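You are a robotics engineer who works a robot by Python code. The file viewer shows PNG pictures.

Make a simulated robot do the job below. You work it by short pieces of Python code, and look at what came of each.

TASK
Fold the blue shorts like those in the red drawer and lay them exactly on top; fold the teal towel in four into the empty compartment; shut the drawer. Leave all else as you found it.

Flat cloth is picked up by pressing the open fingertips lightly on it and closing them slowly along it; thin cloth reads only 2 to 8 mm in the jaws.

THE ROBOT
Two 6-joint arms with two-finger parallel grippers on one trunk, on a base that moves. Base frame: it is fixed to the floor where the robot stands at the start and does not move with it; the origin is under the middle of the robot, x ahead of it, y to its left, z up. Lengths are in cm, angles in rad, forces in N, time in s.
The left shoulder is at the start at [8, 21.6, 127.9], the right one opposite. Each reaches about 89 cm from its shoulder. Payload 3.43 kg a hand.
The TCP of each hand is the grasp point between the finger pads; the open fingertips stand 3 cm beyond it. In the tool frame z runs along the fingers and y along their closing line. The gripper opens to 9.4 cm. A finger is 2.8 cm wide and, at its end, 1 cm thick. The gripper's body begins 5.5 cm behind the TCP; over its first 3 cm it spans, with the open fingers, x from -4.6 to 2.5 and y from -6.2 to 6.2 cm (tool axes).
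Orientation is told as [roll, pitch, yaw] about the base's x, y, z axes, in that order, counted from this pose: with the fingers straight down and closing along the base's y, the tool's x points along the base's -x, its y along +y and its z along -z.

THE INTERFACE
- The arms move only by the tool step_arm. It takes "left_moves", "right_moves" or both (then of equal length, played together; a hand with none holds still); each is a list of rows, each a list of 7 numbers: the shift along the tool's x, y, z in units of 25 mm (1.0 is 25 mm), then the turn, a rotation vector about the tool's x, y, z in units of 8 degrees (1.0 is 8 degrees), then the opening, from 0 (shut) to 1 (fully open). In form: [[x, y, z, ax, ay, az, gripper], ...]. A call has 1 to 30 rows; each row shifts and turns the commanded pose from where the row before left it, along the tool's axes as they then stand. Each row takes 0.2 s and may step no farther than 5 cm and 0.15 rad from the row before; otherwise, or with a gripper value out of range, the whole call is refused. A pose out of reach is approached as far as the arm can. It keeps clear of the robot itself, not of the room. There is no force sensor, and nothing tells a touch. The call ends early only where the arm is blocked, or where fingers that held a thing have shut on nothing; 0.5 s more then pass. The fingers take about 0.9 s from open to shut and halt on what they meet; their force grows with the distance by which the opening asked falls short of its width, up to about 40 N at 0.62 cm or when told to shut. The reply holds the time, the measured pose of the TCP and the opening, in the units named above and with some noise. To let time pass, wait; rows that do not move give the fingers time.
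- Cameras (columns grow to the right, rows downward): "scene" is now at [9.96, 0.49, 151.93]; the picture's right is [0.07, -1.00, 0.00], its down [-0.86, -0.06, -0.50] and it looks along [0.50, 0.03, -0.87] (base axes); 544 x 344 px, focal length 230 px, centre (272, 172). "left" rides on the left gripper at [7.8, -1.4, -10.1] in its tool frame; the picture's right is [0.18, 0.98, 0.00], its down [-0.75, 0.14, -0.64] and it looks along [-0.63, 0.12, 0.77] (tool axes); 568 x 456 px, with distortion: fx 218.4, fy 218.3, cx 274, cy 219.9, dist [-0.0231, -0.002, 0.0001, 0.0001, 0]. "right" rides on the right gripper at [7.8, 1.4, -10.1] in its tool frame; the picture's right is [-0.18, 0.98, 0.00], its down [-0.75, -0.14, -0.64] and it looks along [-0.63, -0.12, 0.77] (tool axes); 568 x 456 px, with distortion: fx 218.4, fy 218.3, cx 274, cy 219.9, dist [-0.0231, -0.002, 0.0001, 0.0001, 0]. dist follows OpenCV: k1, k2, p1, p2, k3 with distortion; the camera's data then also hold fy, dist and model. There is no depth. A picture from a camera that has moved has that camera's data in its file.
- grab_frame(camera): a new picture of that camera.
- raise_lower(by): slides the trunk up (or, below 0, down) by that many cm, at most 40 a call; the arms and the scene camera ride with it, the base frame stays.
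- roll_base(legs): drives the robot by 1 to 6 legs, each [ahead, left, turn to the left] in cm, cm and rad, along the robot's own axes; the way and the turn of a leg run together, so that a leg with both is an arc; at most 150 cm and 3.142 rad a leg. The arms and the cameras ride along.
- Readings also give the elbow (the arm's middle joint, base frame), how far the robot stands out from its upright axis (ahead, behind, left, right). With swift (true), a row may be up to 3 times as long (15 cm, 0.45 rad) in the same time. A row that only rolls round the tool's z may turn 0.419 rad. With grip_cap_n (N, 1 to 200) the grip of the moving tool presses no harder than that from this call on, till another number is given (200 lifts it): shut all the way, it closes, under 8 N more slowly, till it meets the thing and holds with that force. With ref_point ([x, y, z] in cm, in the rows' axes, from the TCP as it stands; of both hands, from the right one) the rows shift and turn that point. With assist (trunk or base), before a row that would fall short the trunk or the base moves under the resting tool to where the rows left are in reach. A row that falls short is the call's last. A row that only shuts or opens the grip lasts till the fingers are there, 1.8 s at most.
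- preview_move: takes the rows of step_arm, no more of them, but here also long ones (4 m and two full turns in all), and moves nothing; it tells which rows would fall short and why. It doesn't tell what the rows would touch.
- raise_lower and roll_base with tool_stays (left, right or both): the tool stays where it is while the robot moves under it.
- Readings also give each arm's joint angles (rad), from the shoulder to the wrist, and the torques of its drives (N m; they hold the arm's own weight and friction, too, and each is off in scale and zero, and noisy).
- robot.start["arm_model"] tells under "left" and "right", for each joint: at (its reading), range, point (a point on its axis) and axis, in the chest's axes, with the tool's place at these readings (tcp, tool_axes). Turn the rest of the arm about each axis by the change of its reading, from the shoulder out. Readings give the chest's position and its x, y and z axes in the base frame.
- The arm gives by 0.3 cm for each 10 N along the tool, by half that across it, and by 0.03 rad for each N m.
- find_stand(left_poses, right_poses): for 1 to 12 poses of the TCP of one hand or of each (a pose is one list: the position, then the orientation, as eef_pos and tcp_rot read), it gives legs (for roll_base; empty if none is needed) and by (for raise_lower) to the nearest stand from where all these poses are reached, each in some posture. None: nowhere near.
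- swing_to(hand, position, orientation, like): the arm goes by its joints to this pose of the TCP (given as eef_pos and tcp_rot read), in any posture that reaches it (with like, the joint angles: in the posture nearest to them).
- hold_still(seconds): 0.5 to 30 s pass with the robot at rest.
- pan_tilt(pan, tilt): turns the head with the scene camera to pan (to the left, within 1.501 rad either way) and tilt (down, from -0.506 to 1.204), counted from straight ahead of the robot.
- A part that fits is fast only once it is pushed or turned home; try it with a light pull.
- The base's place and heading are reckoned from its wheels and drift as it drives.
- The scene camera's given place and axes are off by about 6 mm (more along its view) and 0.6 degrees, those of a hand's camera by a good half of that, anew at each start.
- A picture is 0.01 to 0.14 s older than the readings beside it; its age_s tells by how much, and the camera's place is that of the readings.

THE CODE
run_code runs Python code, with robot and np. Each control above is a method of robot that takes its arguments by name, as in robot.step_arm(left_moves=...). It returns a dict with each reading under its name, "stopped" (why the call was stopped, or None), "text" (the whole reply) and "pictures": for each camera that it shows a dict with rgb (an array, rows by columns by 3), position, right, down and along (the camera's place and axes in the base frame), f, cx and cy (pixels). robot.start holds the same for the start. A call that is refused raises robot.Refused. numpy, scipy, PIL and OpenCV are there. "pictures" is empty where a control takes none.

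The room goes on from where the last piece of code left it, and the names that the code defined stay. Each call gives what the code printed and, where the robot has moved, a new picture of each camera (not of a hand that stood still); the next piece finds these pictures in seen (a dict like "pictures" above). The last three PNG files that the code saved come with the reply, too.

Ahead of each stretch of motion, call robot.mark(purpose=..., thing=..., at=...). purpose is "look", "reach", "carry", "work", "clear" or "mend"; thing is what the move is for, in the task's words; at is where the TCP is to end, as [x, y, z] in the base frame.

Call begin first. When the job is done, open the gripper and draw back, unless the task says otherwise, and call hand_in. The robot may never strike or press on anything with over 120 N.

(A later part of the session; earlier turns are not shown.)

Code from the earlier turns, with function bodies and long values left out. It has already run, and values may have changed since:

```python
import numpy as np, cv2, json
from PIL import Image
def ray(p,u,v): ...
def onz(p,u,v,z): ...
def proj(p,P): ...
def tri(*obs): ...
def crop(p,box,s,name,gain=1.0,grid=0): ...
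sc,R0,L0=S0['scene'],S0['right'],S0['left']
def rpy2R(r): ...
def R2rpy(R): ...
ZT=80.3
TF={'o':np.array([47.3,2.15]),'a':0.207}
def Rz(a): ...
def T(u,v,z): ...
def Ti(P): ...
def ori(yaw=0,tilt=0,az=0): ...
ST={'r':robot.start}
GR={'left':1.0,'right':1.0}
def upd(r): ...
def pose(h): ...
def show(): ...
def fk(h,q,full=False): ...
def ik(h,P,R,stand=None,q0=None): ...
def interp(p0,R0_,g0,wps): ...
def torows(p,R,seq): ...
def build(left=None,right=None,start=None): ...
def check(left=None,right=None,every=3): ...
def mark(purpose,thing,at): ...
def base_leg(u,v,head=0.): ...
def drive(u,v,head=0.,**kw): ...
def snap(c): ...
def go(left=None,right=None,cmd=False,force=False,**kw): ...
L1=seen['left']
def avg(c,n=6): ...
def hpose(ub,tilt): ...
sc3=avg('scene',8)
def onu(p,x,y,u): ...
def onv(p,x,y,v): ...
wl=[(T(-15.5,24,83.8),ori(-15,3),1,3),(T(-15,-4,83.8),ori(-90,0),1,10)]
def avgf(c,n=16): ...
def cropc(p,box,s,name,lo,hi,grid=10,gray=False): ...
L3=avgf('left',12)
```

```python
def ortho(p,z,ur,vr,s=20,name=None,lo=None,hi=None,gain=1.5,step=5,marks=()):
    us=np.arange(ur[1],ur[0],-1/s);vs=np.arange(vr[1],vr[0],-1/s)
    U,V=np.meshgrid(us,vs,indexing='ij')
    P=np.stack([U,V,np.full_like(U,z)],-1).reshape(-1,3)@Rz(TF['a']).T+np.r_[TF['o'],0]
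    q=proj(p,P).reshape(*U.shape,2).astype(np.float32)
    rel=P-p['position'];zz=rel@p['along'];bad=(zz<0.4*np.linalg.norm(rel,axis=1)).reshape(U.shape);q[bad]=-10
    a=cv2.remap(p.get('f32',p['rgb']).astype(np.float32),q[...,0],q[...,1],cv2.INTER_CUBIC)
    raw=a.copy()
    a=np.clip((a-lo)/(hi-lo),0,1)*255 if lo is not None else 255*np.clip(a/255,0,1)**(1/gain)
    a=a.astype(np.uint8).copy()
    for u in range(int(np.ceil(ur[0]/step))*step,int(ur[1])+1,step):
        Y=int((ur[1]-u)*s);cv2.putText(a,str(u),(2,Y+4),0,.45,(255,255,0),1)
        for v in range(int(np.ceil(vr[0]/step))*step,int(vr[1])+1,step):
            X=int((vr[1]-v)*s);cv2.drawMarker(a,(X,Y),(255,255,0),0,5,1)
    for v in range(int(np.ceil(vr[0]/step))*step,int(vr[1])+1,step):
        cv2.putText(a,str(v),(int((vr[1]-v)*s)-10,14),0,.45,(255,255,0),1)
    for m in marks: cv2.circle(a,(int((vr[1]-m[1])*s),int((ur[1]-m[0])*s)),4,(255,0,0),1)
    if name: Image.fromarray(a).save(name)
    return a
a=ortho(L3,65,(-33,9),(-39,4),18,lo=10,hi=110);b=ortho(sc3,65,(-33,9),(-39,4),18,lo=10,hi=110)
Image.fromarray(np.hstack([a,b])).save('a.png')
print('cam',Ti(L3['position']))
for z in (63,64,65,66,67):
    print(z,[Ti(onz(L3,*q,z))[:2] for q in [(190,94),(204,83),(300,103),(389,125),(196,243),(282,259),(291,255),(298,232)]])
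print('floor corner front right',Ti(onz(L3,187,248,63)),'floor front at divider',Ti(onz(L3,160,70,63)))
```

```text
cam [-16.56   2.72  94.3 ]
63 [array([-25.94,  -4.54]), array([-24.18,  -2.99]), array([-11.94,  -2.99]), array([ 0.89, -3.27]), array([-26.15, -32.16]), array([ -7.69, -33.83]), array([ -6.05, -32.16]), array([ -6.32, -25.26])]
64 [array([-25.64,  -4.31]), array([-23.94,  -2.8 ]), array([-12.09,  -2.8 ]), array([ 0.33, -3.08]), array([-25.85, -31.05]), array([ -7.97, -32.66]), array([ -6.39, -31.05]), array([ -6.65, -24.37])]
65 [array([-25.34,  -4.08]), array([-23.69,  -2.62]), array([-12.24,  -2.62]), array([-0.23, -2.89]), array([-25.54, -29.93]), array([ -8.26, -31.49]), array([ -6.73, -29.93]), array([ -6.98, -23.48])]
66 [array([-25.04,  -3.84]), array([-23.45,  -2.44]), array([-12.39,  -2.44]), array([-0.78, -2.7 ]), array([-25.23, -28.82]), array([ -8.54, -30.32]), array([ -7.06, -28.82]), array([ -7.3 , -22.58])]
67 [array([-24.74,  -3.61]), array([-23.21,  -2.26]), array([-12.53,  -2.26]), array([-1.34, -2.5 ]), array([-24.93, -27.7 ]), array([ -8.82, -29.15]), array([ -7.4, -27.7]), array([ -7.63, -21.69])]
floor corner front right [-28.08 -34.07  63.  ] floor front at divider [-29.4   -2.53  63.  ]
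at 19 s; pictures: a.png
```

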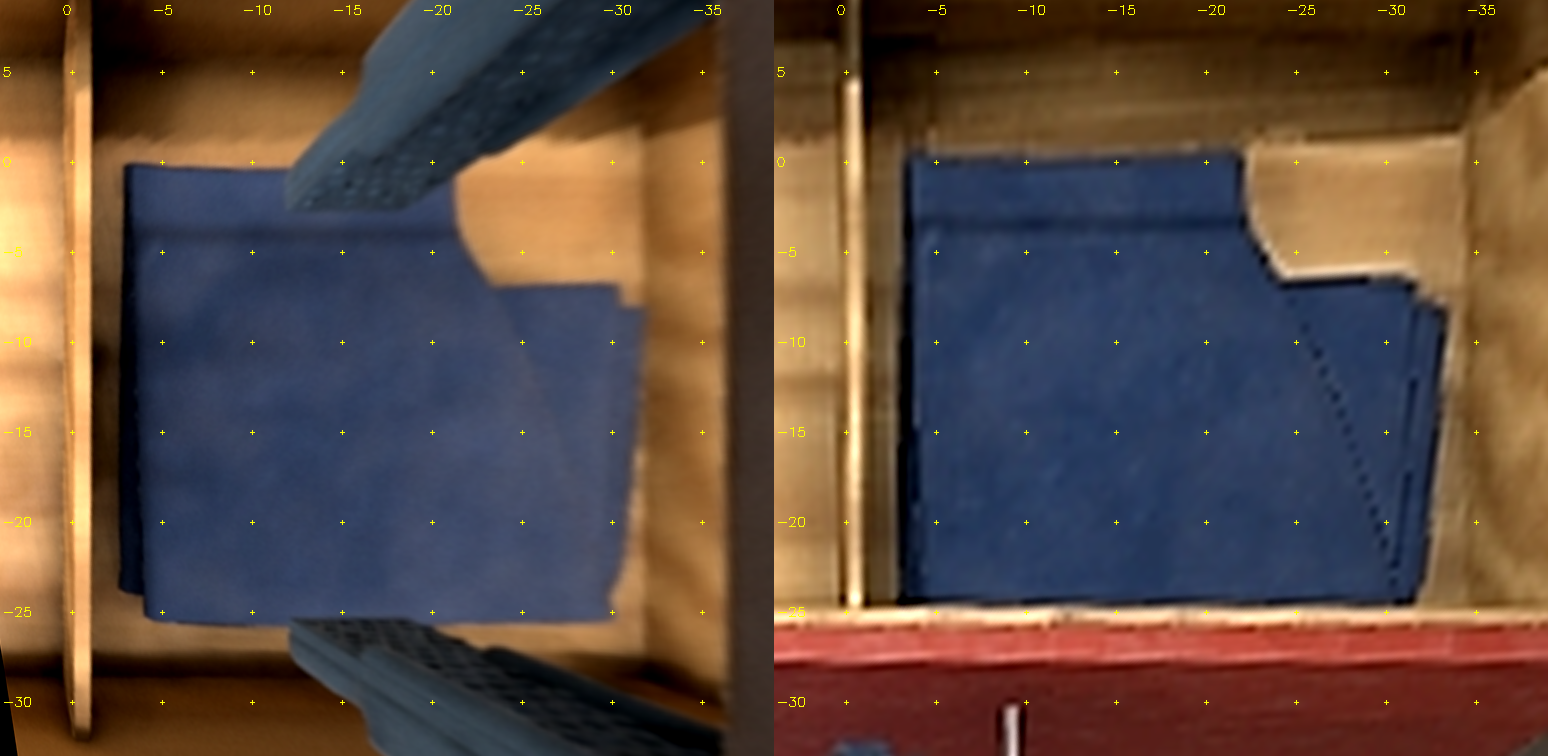

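```python
def prev(h,wps):
    p,R=pose(h);s=interp(p,R,GR[h],wps)
    return robot.preview_move(**{h+'_moves':torows(p,R,s)})['text']
c=Ti(ST['r']['chest position']);print(c)
for z in (66,78):
  for x in (24,20,17,14,11,8):
    t=prev('left',[(T(-25,25,80),ori(0,10),1,2),(T(-45,30,z),ori(0,0),0,2),(T(c[0]+26,c[1]+4,z),ori(-20,-15),0,3),(T(c[0]+x,c[1]+4,z),ori(-20,-15),0,1)])
    print(z,x,t[:260])
```

```text
[-69.95   4.81 127.88]
66 24 every row is in reach
66 20 every row is in reach
66 17 every row is in reach
66 14 left hand would fall short: row 8 (row 8: the arm would meet the robot's body; short by 2.3 cm and 0.0 rad; no clear posture reaches the last pose from here; it does with the base -10.0 cm ahead and 0.0 to the left; it does with the tool turned by [-0.157, 0.2
66 11 left hand would fall short: row 8 (row 8: the arm would meet the robot's body; short by 5.2 cm and 0.0 rad; no clear posture reaches the last pose from here; it does with the base -10.0 cm ahead and 0.0 to the left; with assist the robot looks for a place from
66 8 left hand would fall short: row 8 (row 8: the arm would meet the robot's body; short by 8.2 cm and 0.0 rad; no clear posture reaches the last pose from here; it does with the base -10.0 cm ahead and 0.0 to the left; with assist the robot looks for a place from
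78 24 left hand would fall short: row 7, 8 (row 7: joint 5 at its end (1 is at the shoulder); short by 7.1 cm and 0.14 rad; the last pose is in reach with the trunk moved by 5.0 cm; with assist the robot looks for a place from which the rows are in reach)
78 20 left hand would fall short: row 7, 8 (row 7: joint 5 at its end (1 is at the shoulder); short by 7.1 cm and 0.14 rad; the last pose is in reach with the trunk moved by 5.0 cm; with assist the robot looks for a place from which the rows are in reach)
78 17 left hand would fall short: row 7, 8 (row 7: joint 5 at its end (1 is at the shoulder); short by 7.1 cm and 0.14 rad; the last pose is in reach with the trunk moved by 10.0 cm; with assist the robot looks for a place from which the rows are in reach)
78 14 left hand would fall short: row 7, 8 (row 7: joint 5 at its end (1 is at the shoulder); short by 7.1 cm and 0.14 rad; no clear posture reaches the last pose from here; it does with the base 0.0 cm ahead and -10.0 to the left; with assist the robot looks for a 
78 11 left hand would fall short: row 7, 8 (row 7: joint 5 at its end (1 is at the shoulder); short by 7.1 cm and 0.14 rad; no clear posture reaches the last pose from here; it does with the base -10.0 cm ahead and 0.0 to the left and the trunk moved by 15.0; with a
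78 8 left hand would fall short: row 7, 8 (row 7: joint 5 at its end (1 is at the shoulder); short by 7.1 cm and 0.14 rad; no clear posture reaches the last pose from here; it does with the base -7.1 cm ahead and -7.1 to the left; with assist the robot looks for a
at 19 s; pictures: scene
```

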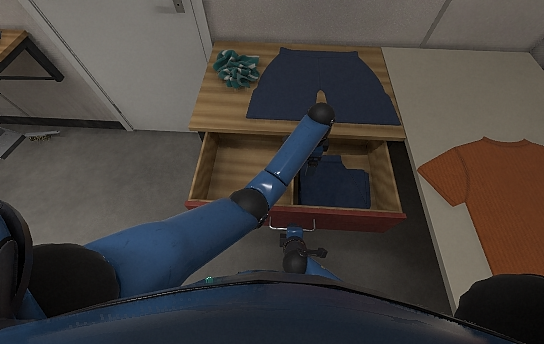

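```python
import re
for z in (72,80,88,96,104):
    Rr=ori(0,85,-90)
    out=[]
    for x in (22,19,16,13,10):
        t=prev('left',[(T(-20,20,84),ori(0,30,-45),0,2),(T(c[0]+32,c[1]+2,z),Rr,0,4),(T(c[0]+x,c[1]+2,z),Rr,0,1)])
        m=re.search(r'\(row (\d+): ([^;]*); short by ([\d.]+)',t)
        out.append((x,m.groups() if m else t[:12]))
    print(z,out)
```

```text
72 [(22, 'every row is'), (19, 'every row is'), (16, 'every row is'), (13, 'every row is'), (10, ('7', "the arm would meet the robot's body", '2.2'))]
80 [(22, ('7', 'the arm would meet the other arm', '2.2')), (19, ('7', 'the arm would meet the other arm', '5.1')), (16, ('7', 'the arm would meet the other arm', '8.1')), (13, ('7', 'the arm would meet the other arm', '11.1')), (10, ('7', 'the arm would meet the other arm', '14.2'))]
88 [(22, 'every row is'), (19, 'every row is'), (16, 'every row is'), (13, ('7', "the arm would meet the robot's body", '0.6')), (10, ('7', "the arm would meet the robot's body", '3.4'))]
96 [(22, 'every row is'), (19, 'every row is'), (16, 'every row is'), (13, ('7', "the arm would meet the robot's body", '0.6')), (10, ('7', "the arm would meet the robot's body", '3.4'))]
104 [(22, ('7', 'joint 3 at its end (1 is at the shoulder)', '1.2')), (19, ('7', 'joint 3 at its end (1 is at the shoulder)', '4.1')), (16, ('7', 'joint 3 at its end (1 is at the shoulder)', '7.1')), (13, ('7', 'joint 3 at its end (1 is at the shoulder)', '10.2')), (10, ('7', 'joint 3 at its end (1 is at the shoulder)', '13.1'))]
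at 19 s; pictures: scene
```

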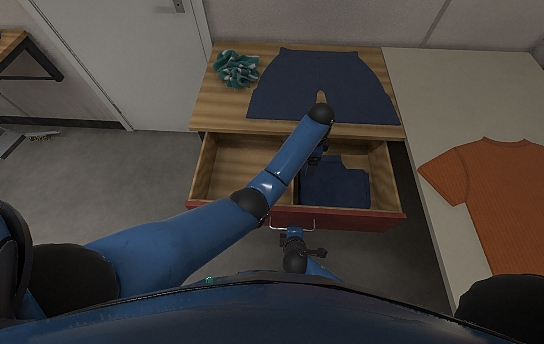

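```python
R4=avgf('right',4);crop(R4,(300,0,568,320),3.2,'a.png',1.6,20)
c=Ti(ST['r']['chest position'])
for z in(5,15,25):
    print(z,[ (Ti(onz(R4,*q,z))-c*[1,1,0])[:2] for q in [(537,2),(500,110),(476,170),(478,215),(520,248),(566,262)]])
    print('   R0',[onz(R0,*q,z)[:2] for q in [(180,3),(225,20),(280,13),(330,0)]])
print('legs feet',Ti(onz(sc3,229,198,0)),Ti(onz(sc3,344,206,0)),Ti(onz(L1,280,130,0)),Ti(onz(L1,77,97,0)),Ti(onz(R0,427,57,0)),Ti(onz(R0,218,143,0)))
print('side table edge',[Ti(onz(sc3,*q,80.3)) for q in [(405,140),(430,222),(456,300)]])
crop(sc3,(330,120,544,344),4.5,'b.png',1.8,20)
```

```text
5 [array([ 22.6, -11.8]), array([22.22,  7.37]), array([22.11, 22.77]), array([17.32, 36.76]), array([ 4.95, 44.49]), array([-4.78, 44.8 ])]
   R0 [array([ 16.94, -31.48]), array([ 22.94, -20.29]), array([24.41, -4.49]), array([24.17,  9.55])]
15 [array([ 22.91, -11.96]), array([22.58,  4.57]), array([22.49, 17.84]), array([18.36, 29.91]), array([ 7.7 , 36.58]), array([-0.69, 36.84])]
   R0 [array([ 18.53, -28.58]), array([ 23.81, -18.71]), array([25.11, -4.8 ]), array([24.9 ,  7.57])]
25 [array([ 23.22, -12.13]), array([22.94,  1.76]), array([22.86, 12.92]), array([19.4 , 23.05]), array([10.44, 28.66]), array([ 3.39, 28.88])]
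   R0 [array([ 20.12, -25.67]), array([ 24.69, -17.14]), array([25.81, -5.11]), array([25.63,  5.59])]
legs feet [ 3.52 40.07  0.  ] [  2.51 -41.46   0.  ] [ 2.75 39.11  0.  ] [  3.58 -41.41   0.  ] [ 4.15 39.78  0.  ] [  3.15 -39.71   0.  ]
side table edge [array([ -1.49, -43.1 ,  80.3 ]), array([-34.28, -43.71,  80.3 ]), array([-56.01, -44.71,  80.3 ])]
at 19 s; pictures: a.png, b.png
```

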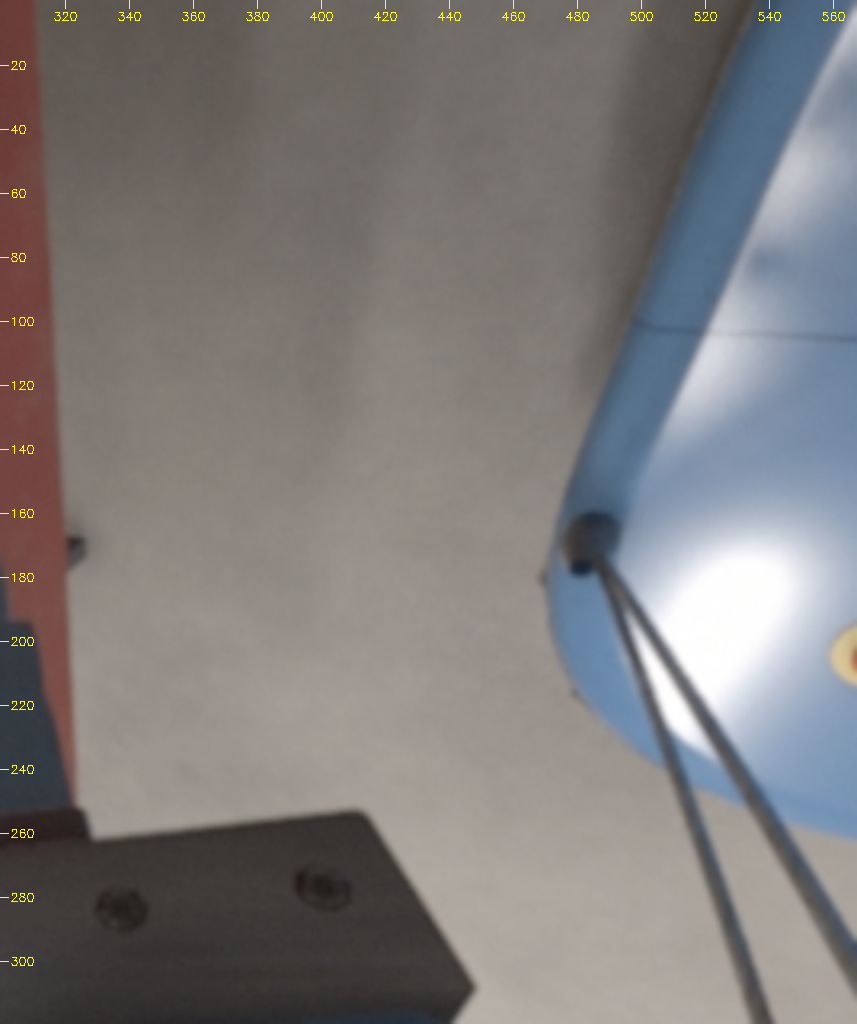

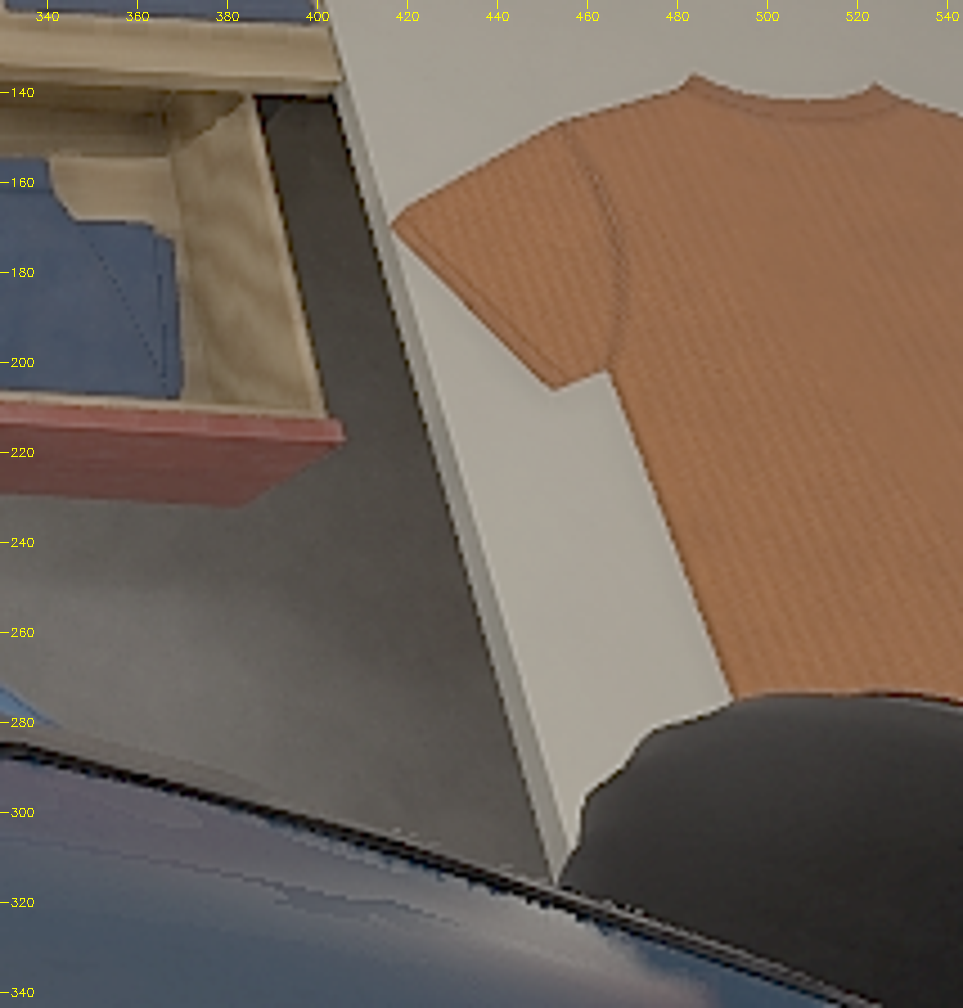

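```python
L1_,L2_=36.43,31.96
def arm(h,P,zt,st):
    u,v,zs,ph=st;f=np.array([np.cos(ph),np.sin(ph),0]);l=np.array([-f[1],f[0],0]);sg=1 if h=='left' else -1
    S=np.array([u,v,zs])+7.97*f+sg*21.57*l;W=P-20.5*zt
    d=W-S;r=np.hypot(d[0],d[1]);D=np.linalg.norm(d);e=np.array([d[0]/r,d[1]/r,0])
    Dc=min(D,L1_+L2_-1e-3)
    b=np.arctan2(r,-d[2]);a1=b-np.arccos(np.clip((L1_**2+Dc**2-L2_**2)/(2*L1_*Dc),-1,1))
    E=S+L1_*(np.sin(a1)*e-np.cos(a1)*np.array([0,0,1.]))
    g=W-E;a2=np.arctan2(g@e,-g[2]);ra=a2+0.1157
    ax=np.sin(ra)*e-np.cos(ra)*np.array([0,0,1.])
    q6=np.arccos(np.clip(ax@zt,-1,1));q4=ra-(a1-0.102);q1=np.arctan2(e@l,e@f)
    return dict(S=S,E=E,W=W,P=P,D=D,q6=q6,q4=q4,q1=q1)
tt=np.linspace(0,1,7)[:,None]
def balls(a):
    pts=np.vstack([a['S']+(a['E']-a['S'])*tt,a['E']+(a['W']-a['E'])*tt,a['W']+(a['P']-a['W'])*tt[:6]])
    return pts,np.r_[[6.5]*7,[5]*7,[4.5,4.5,5.5,6.5,6.5,5]]
def margins(A,B,st):
    m={}
    for n,a in(('L',A),('R',B)):
        m[n+'reach']=67.8-a['D'];m[n+'q6']=(1.97-a['q6'])*30;m[n+'q4']=(2.52-a['q4'])*30
        pts,rr=balls(a);m[n+'trunk']=(np.hypot(pts[2:,0]-st[0],pts[2:,1]-st[1])-rr[2:]-10).min()
        m[n+'table']=a['E'][2]-6.5-ZT-2
    pa,ra=balls(A);pb,rb=balls(B)
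    m['arms']=(np.linalg.norm(pa[:,None]-pb[None],axis=2)-ra[:,None]-rb[None]).min()-1
    return m
def baseclear(st):
    u,v,zs,ph=st;out=[]
    for leg in([3,39.5],[3,-39.5]):
        d=Rz(-ph)[:2,:2]@(np.array(leg)-[u,v]);q=np.abs(d-[-4,0])-np.array([29-10,31-10])
        out.append(np.linalg.norm(np.maximum(q,0))+min(max(q),0)-10-2.5)
    return min(out)
def zvec(tu,tv):
    z=np.array([np.tan(np.radians(tu)),np.tan(np.radians(tv)),-1]);return z/np.linalg.norm(z)
def best_pose(far,near,st,farhand,start):
    best=(-99,None)
    for tf in(0,10,20,30,40):
      for tfv in((0,) if start else (-30,-15,0,15)):
        for tn in(0,10,20,30):
          for tnv in((0,) if start else(-30,-15,0,20)):
            zf,zn=zvec(tf,tfv),zvec(tn,tnv)
            A=arm(farhand,far-3*zf,zf,st);B=arm('right' if farhand=='left' else 'left',near-3*zn,zn,st)
            m=margins(A,B,st);mm=min(m.values())
            sc_=min(mm,1)*10-0.1*(tf+tn*0.5+max(-tfv,0)+max(-tnv,0))
            if sc_>best[0]: best=(sc_,(tf,tfv,tn,tnv,round(mm,1),min(m,key=m.get)))
    return best
import itertools,time
t0=time.time()
for fh,phs in(('left',(-40,-25,-10)),('right',(0,15,30))):
    res=[]
    for u,v,zs,ph in itertools.product((-18,-24,-30),(-12,-5,2,9,16),(120,128,136),phs):
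        st=(u,v,zs,np.radians(ph))
        if baseclear(st)<1.5: continue
        a=best_pose(np.array([52,6,ZT]),np.array([9,17,ZT]),st,fh,True)
        if a[0]<-20: continue
        b=best_pose(np.array([52,-27.5,ZT+2]),np.array([9,-38.5,ZT+2]),st,fh,False)
        res.append((a[0]+b[0],(u,v,zs,ph),a[1],b[1]))
    res.sort(key=lambda x:-x[0])
    print(fh,time.time()-t0)
    for x in res[:7]: print(x)
```

```text
left 6.4992804527282715
(np.float64(-10.157272614015799), (-18, 2, 128, -10), (0, 0, 10, 0, np.float64(-1.2), 'Rtrunk'), (40, -30, 20, 0, np.float64(1.2), 'Lreach'))
(np.float64(-13.628673716244784), (-24, -12, 128, -10), (0, 0, 0, 0, np.float64(-1.9), 'Rtrunk'), (40, 0, 20, 0, np.float64(1.1), 'Lreach'))
(np.float64(-16.03514678099461), (-24, -5, 128, -10), (0, 0, 0, 0, np.float64(-1.6), 'Lreach'), (40, -30, 20, 0, np.float64(0.8), 'Lreach'))
(np.float64(-26.824687608811804), (-24, 16, 128, -40), (0, 0, 10, 0, np.float64(-1.2), 'Rtrunk'), (40, -30, 0, 0, np.float64(-0.7), 'Lreach'))
(np.float64(-27.2766102916962), (-24, -12, 136, -10), (10, 0, 0, 0, np.float64(-1.8), 'Rtrunk'), (40, -30, 0, 0, np.float64(-0.1), 'Lreach'))
(np.float64(-30.16099799514795), (-18, 9, 136, -25), (0, 0, 0, 0, np.float64(-0.6), 'Rtrunk'), (40, -30, 0, 0, np.float64(-1.8), 'Lreach'))
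(np.float64(-31.957050636331612), (-24, 9, 128, -25), (0, 0, 0, 0, np.float64(-0.8), 'arms'), (40, -30, 10, 0, np.float64(-1.6), 'Lreach'))
right 14.887899160385132
(np.float64(-1.7307527533133964), (-24, 2, 128, 0), (40, 0, 10, 0, np.float64(1.9), 'Lreach'), (10, 0, 0, -15, np.float64(-0.5), 'Lreach'))
(np.float64(-6.904612794562656), (-24, 9, 128, 0), (30, 0, 10, 0, np.float64(1.9), 'Rq6'), (20, 15, 0, -30, np.float64(-0.8), 'arms'))
(np.float64(-8.970431679434004), (-18, -5, 128, 0), (30, 0, 10, 0, np.float64(0.6), 'Rq4'), (0, -30, 0, -30, np.float64(-0.5), 'Rtrunk'))
(np.float64(-9.311065888194616), (-18, 2, 128, 0), (20, 0, 10, 0, np.float64(1.3), 'Rq4'), (0, 0, 0, -30, np.float64(-1.4), 'Rtrunk'))
(np.float64(-10.753919771960508), (-18, 2, 136, 0), (30, 0, 0, 0, np.float64(1.2), 'Lreach'), (10, 0, 0, -30, np.float64(-1.4), 'Rtrunk'))
(np.float64(-13.411249796453163), (-24, -5, 128, 15), (30, 0, 10, 0, np.float64(2.4), 'Rq6'), (0, 0, 0, -30, np.float64(-1.7), 'Rtrunk'))
(np.float64(-13.463895121811106), (-30, 2, 128, 15), (40, 0, 10, 0, np.float64(2.4), 'Rq6'), (10, 0, 0, -30, np.float64(-1.5), 'Lreach'))
at 19 s; pictures: none, as the robot has not moved
```

```python
def oriz(tu,tv,yaw=0):
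    """fingers lean tu deg toward +u and tv deg toward +v; closing axis spun by yaw"""
    z=zvec(tu,tv);y0=np.array([-np.sin(np.radians(yaw)),np.cos(np.radians(yaw)),0])
    y=y0-(y0@z)*z;y/=np.linalg.norm(y);return Rz(TF['a'])@np.stack([np.cross(y,z),y,z],1)
def tip(u,v,z,R): return T(u,v,z)-3*R[:,2]
def vprev(st,L,Rr):
    """L,Rr lists of (P,R) at hypothetical stand st"""
    c=np.array(ST['r']['chest position']);C=Rz(ST['r']['robot x, y, heading'][2])
    c2=T(*st[:3]);C2=Rz(TF['a']+st[3]);M=C@C2.T
    kw={}
    for h,lst,sg in(('left',L,1),('right',Rr,-1)):
        p,R=pose(h)
        pre=[(c+C@np.array([52,sg*25,-40.]),C@Rz(-TF['a'])@oriz(25,0),1)]
        kw[h+'_moves']=torows(p,R,pre+[(c+M@(P-c2),M@Q,0.3) for P,Q in lst])
    return robot.preview_move(**kw)['text'][:330]
def foldpath(n,fs,fe,ns,ne,vc=-11.2):
    F=[];N=[]
    for s in np.linspace(0,1,n):
        a=np.pi*s
        for out,(u,d0,d1,H),(t0,t1) in((F,(52,17.2,16.4,11),(fs,fe)),(N,(9,28.5,27.6,18),(ns,ne))):
            t=np.array(t0)+(np.array(t1)-np.array(t0))*s;R=oriz(*t)
            out.append((tip(u,vc+(d0+(d1-d0)*s)*np.cos(a),ZT+H*np.sin(a)+2*s,R),R))
    return F,N
for st in[(-19,0,128,-15),(-20,-4,128,-15),(-20,2,128,-25),(-20,-4,128,-25),(-22,-8,128,-20),(-22,-10,124,-15)]:
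    s=(*st[:3],np.radians(st[3]))
    F,N=foldpath(7,(0,0),(30,-10),(5,0),(25,20))
    print(st,'base clear %.1f'%baseclear(s),vprev(s,F,N))
    for i in(0,1,2,3,4,6):
        m=margins(arm('left',Ti(F[i][0]),(Rz(-TF['a'])@F[i][1])[:,2],s),arm('right',Ti(N[i][0]),(Rz(-TF['a'])@N[i][1])[:,2],s),s)
        print('    ',i,{k:round(float(x),1) for k,x in m.items() if x<1})
```

```text
(-19, 0, 128, -15) base clear 7.6 right hand would fall short: row 2, 3, 4, 5, 6, 7, 8 (row 2: the arm would meet the robot's body; short by 17.5 cm and 0.122 rad; another posture of the arm reaches the last pose; with assist the robot looks for a place from which the rows are in reach)
     0 {'Rtrunk': -2.7, 'arms': -2.7}
     1 {'Rq6': -5.5, 'Rtrunk': -2.0, 'arms': -8.0}
     2 {'Rq6': -12.8, 'Rtrunk': 0.8, 'arms': -1.8}
     3 {'Rq6': -16.8, 'Rq4': -5.7}
     4 {'Rq6': -13.7, 'Rq4': -5.9}
     6 {'Lreach': -0.1, 'Rq6': -0.6}
(-20, -4, 128, -15) base clear 5.5 right hand would fall short: row 2, 3, 4, 5, 6, 7, 8 (row 2: the arm would meet the robot's body; short by 20.7 cm and 0.157 rad; another posture of the arm reaches the last pose; with assist the robot looks for a place from which the rows are in reach)
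     0 {'Rtrunk': -3.4, 'arms': -1.8}
     1 {'Rq6': -3.9, 'Rtrunk': -2.8, 'arms': -9.8}
     2 {'Rq6': -11.4, 'Rtrunk': -0.3, 'arms': -4.5}
     3 {'Rq6': -15.7, 'Rq4': -3.3}
     4 {'Rq6': -12.5, 'Rq4': -6.0}
     6 {}
(-20, 2, 128, -25) base clear 10.2 right hand would fall short: row 2, 3, 4, 5, 6, 7, 8 (row 2: the arm would meet the robot's body; short by 21.3 cm and 0.192 rad; another posture of the arm reaches the last pose; with assist the robot looks for a place from which the rows are in reach)
     0 {'Rtrunk': -4.0, 'arms': -3.3}
     1 {'Rq6': -4.7, 'Rtrunk': -3.0, 'arms': -8.1}
     2 {'Rq6': -11.7, 'Rtrunk': 0.3, 'arms': -1.7}
     3 {'Rq6': -15.4, 'Rq4': -1.8}
     4 {'Rq6': -12.6, 'Rq4': -1.1}
     6 {'Rq6': 0.8}
(-20, -4, 128, -25) base clear 8.4 right hand would fall short: row 2, 3, 4, 5, 6, 7 (row 2: the arm would meet the robot's body; short by 27.5 cm and 0.227 rad; another posture of the arm reaches the last pose; with assist the robot looks for a place from which the rows are in reach)
     0 {'Rtrunk': -5.5, 'arms': -1.8}
     1 {'Rq6': -2.7, 'Rtrunk': -4.8, 'arms': -9.4}
     2 {'Rq6': -10.1, 'Rtrunk': -1.9, 'arms': -5.3}
     3 {'Rq6': -14.3, 'Rq4': 0.1}
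     4 {'Rq6': -11.7, 'Rq4': -2.5}
     6 {}
(-22, -8, 128, -20) base clear 6.8 right hand would fall short: row 2, 3, 4, 5, 6, 7 (row 2: the arm would meet the robot's body; short by 27.1 cm and 0.192 rad; another posture of the arm reaches the last pose; with assist the robot looks for a place from which the rows are in reach)
     0 {'Rtrunk': -4.6, 'arms': -0.7}
     1 {'Rq6': -1.0, 'Rtrunk': -4.0, 'arms': -8.1}
     2 {'Rq6': -8.8, 'Rtrunk': -1.6, 'arms': -7.8}
     3 {'Rq6': -13.4}
     4 {'Rq6': -11.0, 'Rq4': -2.7}
     6 {}
(-22, -10, 124, -15) base clear 4.3 left hand would fall short: row 6, 7 (row 6: the arm would meet the other arm; short by 5.9 cm and 0.052 rad; another posture of the arm reaches the last pose; with assist the robot looks for a place from which the rows are in reach)
right hand would fall short: row 2, 3, 4, 5, 6, 7, 8 (row 2: the arm would meet the robot's body
     0 {'Rtrunk': -3.7, 'arms': -2.5}
     1 {'Rq6': -3.7, 'Rtrunk': -3.3, 'arms': -9.5}
     2 {'Rq6': -12.0, 'Rtrunk': -1.3, 'arms': -8.8}
     3 {'Rq6': -18.1, 'Rq4': 0.9}
     4 {'Rq6': -16.7, 'Rq4': -5.5, 'Rtable': 0.3}
     6 {'Rtable': -0.9}
at 19 s; pictures: scene
```

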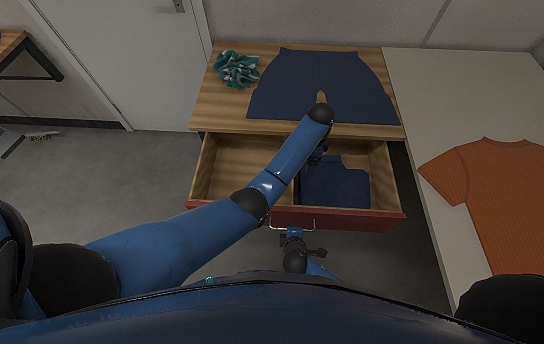

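```python
def lim(rr,dz,tilt):
    c=np.array(ST['r']['chest position']);C=Rz(ST['r']['robot x, y, heading'][2])
    p,R=pose('left');seq=[]
    angs=np.arange(0,100,5)
    for a in angs:
        Z=C@Rz(-np.radians(a));Q=Z@Rz(-TF['a'])@oriz(tilt,0)
        W=c+C@np.array([7.97,21.57,0])+Z@np.array([rr,0,-dz]);seq.append((W+20.5*Q[:,2],Q,1))
    pr,Rr=pose('right');Q=C@Rz(-1.3)@Rz(-TF['a'])@oriz(40,0)
    rs=[(c+C@np.array([25,-75,-30.]),Q,0)]*len(seq)
    t=robot.preview_move(left_moves=torows(p,R,seq),right_moves=torows(pr,Rr,rs))['text']
    m=re.search(r'left hand would[^(]*\(row (\d+): ([^;]*)',t)
    return (int(angs[int(m.group(1))-1]),m.group(2)[-12:]) if m else 'ok'
for dz in(10,18,26,34,42):
    print(dz,[(rr,lim(rr,dz,50)) for rr in(30,38,46,52,58,63,66) if np.hypot(rr,dz)<68])
```

```text
10 [(30, (60, "robot's body")), (38, (60, "robot's body")), (46, (60, "robot's body")), (52, (60, "robot's body")), (58, (60, "robot's body")), (63, (55, "robot's body")), (66, (55, "robot's body"))]
18 [(30, (65, "robot's body")), (38, (60, "robot's body")), (46, (60, "robot's body")), (52, (60, "robot's body")), (58, (60, "robot's body")), (63, (55, "robot's body"))]
26 [(30, (65, "robot's body")), (38, (60, "robot's body")), (46, (60, "robot's body")), (52, (60, "robot's body")), (58, (60, "robot's body"))]
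34 [(30, (65, "robot's body")), (38, (60, "robot's body")), (46, (60, "robot's body")), (52, (60, "robot's body")), (58, (60, "robot's body"))]
42 [(30, (65, "robot's body")), (38, (60, "robot's body")), (46, (60, "robot's body")), (52, (60, "robot's body"))]
at 19 s; pictures: scene
```

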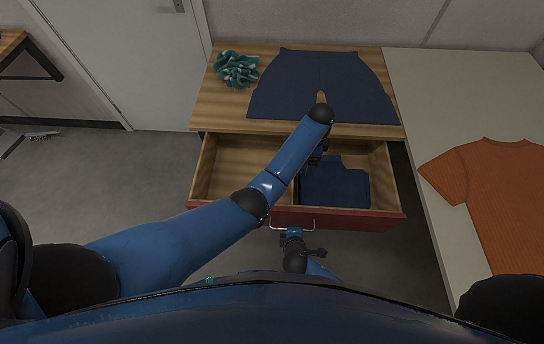

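```python
from scipy.optimize import minimize
def margins(A,B,st):
    m={}
    for n,a,sg in(('L',A,1),('R',B,-1)):
        m[n+'reach']=67.6-a['D'];m[n+'q6']=(1.975-a['q6'])*30;m[n+'q4']=(2.52-a['q4'])*30
        lim_=np.radians(55-np.clip(a['D']-62,0,5))
        m[n+'in']=(lim_+sg*a['q1'])*40
        m[n+'table']=a['E'][2]-6.5-ZT-2
    pa,ra=balls(A);pb,rb=balls(B)
    m['arms']=(np.linalg.norm(pa[:,None]-pb[None],axis=2)-ra[:,None]-rb[None]).min()
    return m
def foldpts(n,vc=-11.2,uf=51.5,un=9.5):
    F=[];N=[]
    for s in np.linspace(0,1,n):
        a=np.pi*s
        for out,(u,d0,d1,H) in((F,(uf,17.4,16.6,9)),(N,(un,28.5,27.6,14))):
            out.append(np.array([u,vc+(d0+(d1-d0)*s)*np.cos(a),ZT+H*np.sin(a)+2*s]))
    return F,N
def opt(farhand,st0,two,n=7):
    F,N=foldpts(n);Lp,Rp=(F,N) if farhand=='left' else (N,F)
    def stands(x):
        a=(x[0],x[1],x[2],np.radians(x[3]));b=(x[4],x[5],x[2],np.radians(x[6])) if two else a
        return [tuple(np.array(a)+(np.array(b)-np.array(a))*np.clip((i-1)/(n-3),0,1)) for i in range(n)]
    def cons(x):
        sts=stands(x);t=x[7:].reshape(n,4);o=[]
        for i in range(n):
            zl,zr=zvec(*t[i,:2]),zvec(*t[i,2:])
            o+=list(margins(arm('left',Lp[i]-3*zl,zl,sts[i]),arm('right',Rp[i]-3*zr,zr,sts[i]),sts[i]).values())
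        o+=[baseclear(sts[0])-2.5,baseclear(sts[-1])-2.5]
        return np.array(o)
    def cost(x):
        t=x[7:].reshape(n,4)
        c=(t[0,[0,2]]**2).sum()*1.0+0.3*(t[-1,[0,2]]**2).sum()+0.5*((t[-1,[1,3]]-15)**2).sum()+0.3*(np.diff(t,axis=0)**2).sum()
        if two:c+=0.5*((x[0]-x[4])**2+(x[1]-x[5])**2+0.3*(x[3]-x[6])**2)
        return c/1000
    b=[(-40,-17),(-20,25),(108,150),(-50,50),(-40,-17),(-20,25),(-50,50)]+[(-20,60),(-55,55)]*(2*n)
    b[8]=(0,0);b[10]=(0,0)
    x0=np.r_[st0,st0[0],st0[1],st0[3],np.tile([25,0,25,0],n)].astype(float)
    s=minimize(cost,x0,method='SLSQP',bounds=b,constraints=dict(type='ineq',fun=cons),options=dict(maxiter=60,eps=1e-3))
    print(farhand,two,'cost %.2f'%s.fun,'minc %.2f'%cons(s.x).min(),s.x[:7 if two else 4]);print(s.x[7:].reshape(n,4).round(0).T)
    return s.x
t0=time.time()
for fh,st0 in(('left',(-24,8,128,-10)),('right',(-24,-5,128,5))):
    for two in(False,True): opt(fh,st0,two)
print(time.time()-t0)
```

```text
left False cost 4.35 minc -2.83 [-19.61  -3.02 132.24   2.82]
[[  7.  17.  22.  33.  47.  50.  47.]
 [  0.  -0.  -1.  -4. -21. -46. -37.]
 [-15.  10.  20.  11.  54.  30.  14.]
 [  0.  30.  36.  47.  36.  13.   8.]]
left True cost 1.82 minc -0.00 [-34.37  23.2  122.18 -32.68 -25.57   6.17 -50.  ]
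[[29. 28. 27. 26. 25. 22. 18.]
 [ 0. -1. -1. -1. -0.  2.  5.]
 [21. 27. 33. 36. 34. 26. 15.]
 [ 0.  0.  1.  0.  1.  5. 10.]]
right False cost 4.32 minc -0.00 [-17.     8.1  134.87 -17.74]
[[  5.   8.  15.   8.   3.  -5. -20.]
 [  0.  -3. -10. -32. -45. -49. -36.]
 [ 37.  37.  37.  23.  12.  18.  21.]
 [  0.  10.  21.  20.  -1. -30.  -5.]]
right True cost 5.60 minc -0.00 [-24.53  19.61 129.55  10.8  -17.03   9.53 -30.81]
[[  7.  10.  11.   2.  -4.  23.  15.]
 [  0. -18. -33. -34. -13. -55. -41.]
 [  5.  16.  26.  11.  55.  30.  33.]
 [  0.   6.  20.  16. -28. -34.   1.]]
25.624632120132446
at 19 s; pictures: none, as the robot has not moved
```

```python
def opt(farhand,st0,two,n=7,lat=10,w2=0.5):
    F,N=foldpts(n);Lp,Rp=(F,N) if farhand=='left' else (N,F)
    def stands(x):
        a=(x[0],x[1],x[2],np.radians(x[3]));b=(x[4],x[5],x[2],np.radians(x[6])) if two else a
        return [tuple(np.array(a)+(np.array(b)-np.array(a))*np.clip((i-1)/(n-3),0,1)) for i in range(n)]
    def cons(x):
        sts=stands(x);t=x[7:].reshape(n,4);o=[]
        for i in range(n):
            zl,zr=zvec(*t[i,:2]),zvec(*t[i,2:])
            o+=list(margins(arm('left',Lp[i]-3*zl,zl,sts[i]),arm('right',Rp[i]-3*zr,zr,sts[i]),sts[i]).values())
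        o+=[baseclear(sts[0])-2.5,baseclear(sts[-1])-2.5]
        return np.array(o)
    def cost(x):
        t=x[7:].reshape(n,4)
        c=(t[0]**2).sum()*1.0+0.3*(t[-1,[0,2]]**2).sum()+0.5*((t[-1,[1,3]]-15)**2).sum()+0.3*(np.diff(t,axis=0)**2).sum()
        if two:c+=w2*((x[0]-x[4])**2+(x[1]-x[5])**2+0.3*(x[3]-x[6])**2)
        return c/1000
    b=[(-40,-18),(-20,35),(108,150),(-75,60),(-40,-18),(-20,35),(-75,60)]+[(-20,60),(-55,55)]*(2*n)
    b[8]=(-lat,lat);b[10]=(-lat,lat)
    x0=np.r_[st0,st0[0],st0[1],st0[3],np.tile([30,0,25,0],n)].astype(float)
    s=minimize(cost,x0,method='SLSQP',bounds=b,constraints=dict(type='ineq',fun=cons),options=dict(maxiter=80,eps=1e-3))
    print(farhand,two,'cost %.2f'%s.fun,'minc %.2f'%cons(s.x).min(),s.x[:7 if two else 4]);print(s.x[7:].reshape(n,4).round(0).T)
    return s.x
t0=time.time()
opt('left',(-33,18,120,-40),False)
opt('left',(-30,10,120,-25),False)
opt('right',(-33,-18,120,30),False)
opt('left',(-33,22,122,-35),True,w2=0.15)
print(time.time()-t0)
```

```text
left False cost 4.66 minc -0.76 [-18.     2.83 131.2   -7.61]
[[ -4.   2.  16.  30.  39.  44.  50.]
 [-10. -13. -17. -20. -24. -35. -46.]
 [-20.  -4.  18.  28.  45.  39.  23.]
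 [ 10.  17.  15.  51.  33.  21.  18.]]
left False cost 4.63 minc -0.74 [-18.     2.27 131.06  -6.91]
[[ -4.   5.  14.  21.  31.  44.  50.]
 [-10. -15. -20. -25. -32. -39. -46.]
 [-20.  -3.  17.  27.  45.  40.  21.]
 [ 10.  18.  15.  52.  35.  22.  16.]]
right False cost 3.29 minc -0.00 [-18.     8.28 134.1  -17.16]
[[ -0.   4.  18.   7.  -2. -12. -20.]
 [ -2.  -6. -10. -26. -40. -47. -35.]
 [ 33.  26.  20.  14.  11.  16.  23.]
 [ 10.   8.   8.   7.   6.   2.   0.]]
left True cost 0.49 minc -0.00 [-24.92  10.73 128.94 -16.75 -23.44   2.5  -61.25]
[[ 9. 14. 14. 17. 15.  9.  5.]
 [-5. -2. -2.  1.  7. 11. 12.]
 [-1. 11. 23. 28. 26. 18.  8.]
 [ 8. 10. 10.  9. 10. 12. 14.]]
36.569427728652954
at 19 s; pictures: none, as the robot has not moved
```

```python
wl=[(T(-12,10,88),oriz(14,0,-45),0.8,7),(T(-7,25,95),oriz(28,0,0),0.6,7)]
P1,Q1=hpose(-35.5,40);P2,Q2=hpose(-24,44);P3,Q3=hpose(-4.5,52);P4,Q4=hpose(-2.0,52)
wr=[(P1,Q1,0,3),(P2,Q2,0,6),(P3,Q3,0,9),(P4,Q4,0,3)]
check(left=wl,right=wr)
def scan(stA,stB,TT,n=9,sw=4):
    F,N=foldpts(n)
    for i in range(n):
        t=[np.interp(i/(n-1),np.linspace(0,1,len(TT)),np.array(TT)[:,k]) for k in range(4)]
        zl,zr=zvec(*t[:2]),zvec(*t[2:])
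        ss=[0] if i<sw else [1] if i>sw else [0,.25,.5,.75,1]
        for s in ss:
            st=np.array(stA)+(np.array(stB)-np.array(stA))*s;st[3]=np.radians(st[3])
            m=margins(arm('left',F[i]-3*zl,zl,st),arm('right',N[i]-3*zr,zr,st),st)
            print(i,s,np.round(t),'base %.1f'%baseclear(st),{k:round(float(x),1) for k,x in m.items() if x<2})
scan((-25.,11,128,-14),(-23.,2,128,-55),[(15,0,3,0),(22,0,22,5),(28,-10,32,5),(22,-3,24,12),(15,5,12,20)])
```

```text
left rows 21 max step 2.47 max turn 0.119
   2 [-13.74   1.43  85.85] err 0.00 q [-0.48  0.52  1.43 -0.03 -1.84 -0.75] elb [-43.22  16.42  98.17] wr [-15.89   1.92 106.23]
   5 [-12.44   7.86  87.46] err 0.00 q [-0.38  0.44  1.6  -0.07 -1.84 -0.53] elb [-44.58  19.34  96.56] wr [-16.72   8.1  107.51]
   8 [-10.57  14.29  90.  ] err 0.00 q [-0.25  0.4   1.73 -0.06 -1.82 -0.32] elb [-44.9   21.93  95.92] wr [-16.88  14.68 109.5 ]
   11 [-8.43 20.71 93.  ] err 0.00 q [-0.11  0.4   1.8  -0.03 -1.78 -0.12] elb [-44.41  24.3   95.95] wr [-16.78  21.11 111.72]
   14 [-7. 25. 95.] err 0.00 q [-0.02  0.42  1.83 -0.01 -1.75  0.02] elb [-43.77  25.79  96.25] wr [-16.62  25.   113.1 ]
   17 [-7. 25. 95.] err 0.00 q [-0.02  0.42  1.83 -0.01 -1.75  0.02] elb [-43.77  25.79  96.25] wr [-16.62  25.   113.1 ]
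   20 [-7. 25. 95.] err 0.00 q [-0.02  0.42  1.83 -0.01 -1.75  0.02] elb [-43.77  25.79  96.25] wr [-16.62  25.   113.1 ]
right rows 21 max step 2.15 max turn 0.016
   2 [-36.27  -0.5   70.64] err 0.00 q [-0.91 -0.4   1.87 -0.61 -1.09 -0.48] elb [-68.72 -25.13  93.02] wr [-49.45  -0.5   86.34]
   5 [-30.55  -0.5   70.61] err 0.00 q [-0.75 -0.3   1.79 -0.57 -0.98 -0.63] elb [-67.46 -21.59  92.15] wr [-44.27  -0.5   85.84]
   8 [-24.83  -0.5   70.58] err 0.00 q [-0.62 -0.19  1.68 -0.54 -0.9  -0.75] elb [-64.7  -18.57  91.58] wr [-39.08  -0.5   85.32]
   11 [-18.37  -0.5   70.54] err 0.00 q [-0.52 -0.05  1.52 -0.52 -0.8  -0.82] elb [-60.48 -15.84  91.5 ] wr [-33.29  -0.5   84.6 ]
   14 [-11.91  -0.5   70.5 ] err 0.00 q [-0.45  0.11  1.32 -0.54 -0.68 -0.84] elb [-55.4  -13.62  92.22] wr [-27.46  -0.5   83.85]
   17 [-5.45 -0.5  70.46] err 0.00 q [-0.39  0.29  1.05 -0.6  -0.54 -0.8 ] elb [-49.44 -11.69  94.12] wr [-21.6   -0.5   83.07]
   20 [-2.95 -0.5  70.46] err 0.00 q [-0.37  0.37  0.92 -0.62 -0.5  -0.78] elb [-46.69 -10.95  95.41] wr [-19.1   -0.5   83.07]
every row is in reach
0 0 [15.  0.  3.  0.] base 1.9 {'Lreach': 0.6, 'Rq6': 0.1, 'Rin': -1.7, 'arms': -2.5}
1 0 [18.  0. 12.  2.] base 1.9 {'Rq6': -1.3, 'Rin': -2.0, 'arms': -3.0}
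2 0 [22.  0. 22.  5.] base 1.9 {'Rq6': -1.4, 'Rin': 1.4, 'arms': 0.6}
3 0 [25. -5. 27.  5.] base 1.9 {'Rq6': -1.8, 'Rq4': -1.3}
4 0 [ 28. -10.  32.   5.] base 1.9 {'Lreach': 0.7, 'Rq6': 0.5, 'Rq4': -4.6}
4 0.25 [ 28. -10.  32.   5.] base 5.8 {'Rq6': 0.6, 'Rq4': -1.6}
4 0.5 [ 28. -10.  32.   5.] base 9.0 {'Rq6': 1.1, 'Rq4': 1.6}
4 0.75 [ 28. -10.  32.   5.] base 10.2 {'Rq6': 1.8}
4 1 [ 28. -10.  32.   5.] base 9.3 {'Rin': -4.8}
5 1 [25. -6. 28.  8.] base 9.3 {'Rq6': 0.4}
6 1 [22. -3. 24. 12.] base 9.3 {'Rq6': 0.1}
7 1 [18.  1. 18. 16.] base 9.3 {'Rq6': 0.4}
8 1 [15.  5. 12. 20.] base 9.3 {'Rq6': 1.9}
at 19 s; pictures: scene
```

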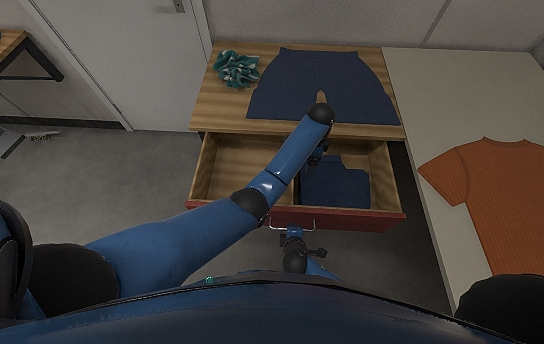

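```python
def opt2(x0,k,n=9,mg=1.2):
    F,N=foldpts(n)
    def cons(x):
        a=np.array((x[0],x[1],x[2],np.radians(x[3])));b=np.array((x[4],x[5],x[2],np.radians(x[6])));t=x[7:].reshape(n,4);o=[]
        for i in range(n):
            zl,zr=zvec(*t[i,:2]),zvec(*t[i,2:])
            for st in([a] if i<k else [b] if i>k else [a,(a+b)/2,b]):
                o+=[y-mg*(0.5 if kk=='arms' else 1) for kk,y in margins(arm('left',F[i]-3*zl,zl,st),arm('right',N[i]-3*zr,zr,st),st).items()]
        o+=[baseclear(a)-3,baseclear(b)-3,baseclear((a+b)/2)-3]
        return np.array(o)
    def cost(x):
        t=x[7:].reshape(n,4)
        c=(t[0]**2).sum()*1.0+0.3*(t[-1,[0,2]]**2).sum()+0.4*((t[-1,[1,3]]-15)**2).sum()+0.5*(np.diff(t,axis=0)**2).sum()
        c+=0.15*((x[0]-x[4])**2+(x[1]-x[5])**2+0.3*(x[3]-x[6])**2)
        return c/1000
    b=[(-40,-19),(-20,35),(108,150),(-75,60),(-40,-19),(-20,35),(-75,60)]+[(-10,60),(-55,55)]*(2*n)
    b[8]=(-6,6);b[10]=(-6,6)
    s=minimize(cost,np.r_[x0,np.tile([25,0,25,5],n)],method='SLSQP',bounds=b,constraints=dict(type='ineq',fun=cons),options=dict(maxiter=60,eps=1e-3))
    print(k,'cost %.2f'%s.fun,'minc %.2f'%cons(s.x).min(),s.x[:7]);print(s.x[7:].reshape(n,4).round(0).T)
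    return s.x
t0=time.time()
sol={k:opt2([-30,18,126,-25,-24,2,-55],k) for k in(4,5)}
print(time.time()-t0)
```

```text
4 cost 2.34 minc -0.00 [-35.24  24.42 123.35 -37.35 -29.04   6.45 -56.49]
[[ 30.  33.  40.  46.  51.  47.  41.  31.  21.]
 [ -6. -17. -24. -30. -38. -29. -21. -10.   0.]
 [ 19.  27.  32.  32.  34.  35.  27.  19.  11.]
 [  6.   9.   9.   8.   9.   8.   9.  11.  12.]]
5 cost 2.62 minc -1.82 [-34.37  22.56 122.87 -35.21 -30.07   8.8  -56.19]
[[ 25.  27.  35.  44.  52.  60.  49.  37.  22.]
 [ -6. -13. -23. -32. -43. -55. -40. -24.  -8.]
 [ 18.  21.  27.  33.  36.  34.  26.  19.  13.]
 [  6.  12.  14.  15.  13.  11.  12.  10.  12.]]
22.11063265800476
at 19 s; pictures: none, as the robot has not moved
```

```python
def ridepts(D,uf=51.5,un=9.5):
    F=[(uf,6.2,0),(uf,5.2,3),(uf,2.5,6.5),(uf,-0.5,9)];N=[(un,17.3,0),(un,15.3,3.5),(un,9,9),(un,1,13)]
    f,n_=F[-1],N[-1]
    F+=[(uf,(f[1]-D-27.8)/2+D,6.5),(uf,-27.8+D,2)];N+=[(un,(n_[1]-D-38.8)/2+D,9),(un,-38.8+D,2)]
    return [np.array(p)+[0,0,ZT] for p in F],[np.array(p)+[0,0,ZT] for p in N]
def opt3(x0,D,mg=1.0):
    F,N=ridepts(D);n=len(F)
    def cons(x):
        a=np.array((x[0],x[1],x[2],np.radians(x[3])));t=x[4:].reshape(n,4);o=[]
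        for i in range(n):
            zl,zr=zvec(*t[i,:2]),zvec(*t[i,2:])
            o+=[y-mg*(0.5 if kk=='arms' else 1) for kk,y in margins(arm('left',F[i]-3*zl,zl,a),arm('right',N[i]-3*zr,zr,a),a).items()]
        o+=[baseclear(a)-3,baseclear(a-[0,D,0,0])-3]
        return np.array(o)
    def cost(x):
        t=x[4:].reshape(n,4)
        c=(t[0]**2).sum()*1.0+0.3*(t[-1,[0,2]]**2).sum()+0.4*((t[-1,[1,3]]-15)**2).sum()+0.4*(np.diff(t,axis=0)**2).sum()
        return c/1000
    b=[(-40,-19),(-20,35),(108,150),(-75,60)]+[(-10,60),(-55,55)]*(2*n)
    b[5]=(-8,8);b[7]=(-8,8)
    s=minimize(cost,np.r_[x0,np.tile([25,0,25,5],n)],method='SLSQP',bounds=b,constraints=dict(type='ineq',fun=cons),options=dict(maxiter=80,eps=1e-3))
    print(D,'cost %.2f'%s.fun,'minc %.2f'%cons(s.x).min(),s.x[:4]);print(s.x[4:].reshape(n,4).round(0).T)
    return s.x
sol={D:opt3([-30,16,126,-25],D) for D in(22,25)}
x=sol[25];st=(x[0],x[1],x[2],np.radians(x[3]));F,N=ridepts(25);t=x[4:].reshape(-1,4)
print(vprev(st,[(tip(*F[i],oriz(*t[i,:2])),oriz(*t[i,:2])) for i in range(6)],[(tip(*N[i],oriz(*t[i,2:])),oriz(*t[i,2:])) for i in range(6)]))
```

```text
22 cost 1.82 minc -0.00 [-35.23  25.64 120.78 -42.36]
[[ 21.  25.  28.  33.  37.  40.]
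 [ -8. -10. -12. -14. -16. -17.]
 [ 10.  18.  25.  32.  26.  15.]
 [  8.  10.  12.  12.  13.  14.]]
25 cost 1.53 minc -0.00 [-35.69  27.14 119.97 -44.86]
[[ 21.  24.  28.  29.  33.  36.]
 [ -8.  -8.  -8.  -9. -10. -10.]
 [  9.  17.  25.  32.  26.  15.]
 [  8.  10.  11.  11.  12.  13.]]
every row is in reach
at 19 s; pictures: scene
```

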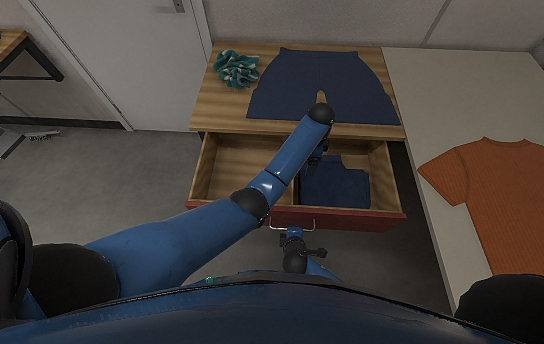

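```python
SA=(-36.3,26.8,120.,np.radians(-45))
def rel(st,P,Q):
    """pose at hypothetical stand -> same robot-relative pose at the present stand"""
    c=np.array(ST['r']['chest position']);M=Rz(ST['r']['robot x, y, heading'][2])@Rz(TF['a']+st[3]).T
    return c+M@(P-T(*st[:3])),M@Q
def orip(tu,tv):
    return oriz(tu,tv,np.degrees(np.arctan2(np.tan(np.radians(tv)),np.tan(np.radians(tu)))))
QF=oriz(30,-11,-18);PF=tip(50,7,ZT+7,QF)
PL,QL=rel(SA,PF,QF);print(Ti(PL))
wl=[(T(-12,10,88),oriz(14,0,-45),0.9,7),(T(-5,32,93),oriz(27,5,0),0.7,7),(PL,QL,0.6,7)]
mark('work','red drawer',P4)
r=go(left=wl,right=wr,cmd=True)
```

```text
[ 4.13 50.4  97.74]
  off right [-1.05 -0.03 -0.05]
t 24.0 stopped None base [-22.39, -7.37, 0.197] baseT [-70.62   4.83 127.89] out [78.0, 41.0, 51.0, 33.0]
  left T [ 4.   50.44 97.8 ] z [ 0.47  0.22 -0.85] y [-0.44  0.9  -0.01] w 5.8 elb [-34.36  35.88 106.2 ] q [0.339, 0.833, 0.0, 1.134, -0.061, -1.424, 0.122] tq [0.31, 21.23, -0.06, 7.61, -0.17, 0.76, 0.05]
  right T [-3.99 -0.53 70.41] z [ 0.78 -0.   -0.63] y [-0.63 -0.   -0.78] w 1.18 elb [-47.38 -11.05  95.2 ] q [-0.372, 0.356, 0.0, 0.944, -0.592, -0.522, -0.81] tq [2.9, 28.11, 0.36, 10.09, -1.12, 2.77, 0.01]
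at 24 s; pictures: scene, right, left
```

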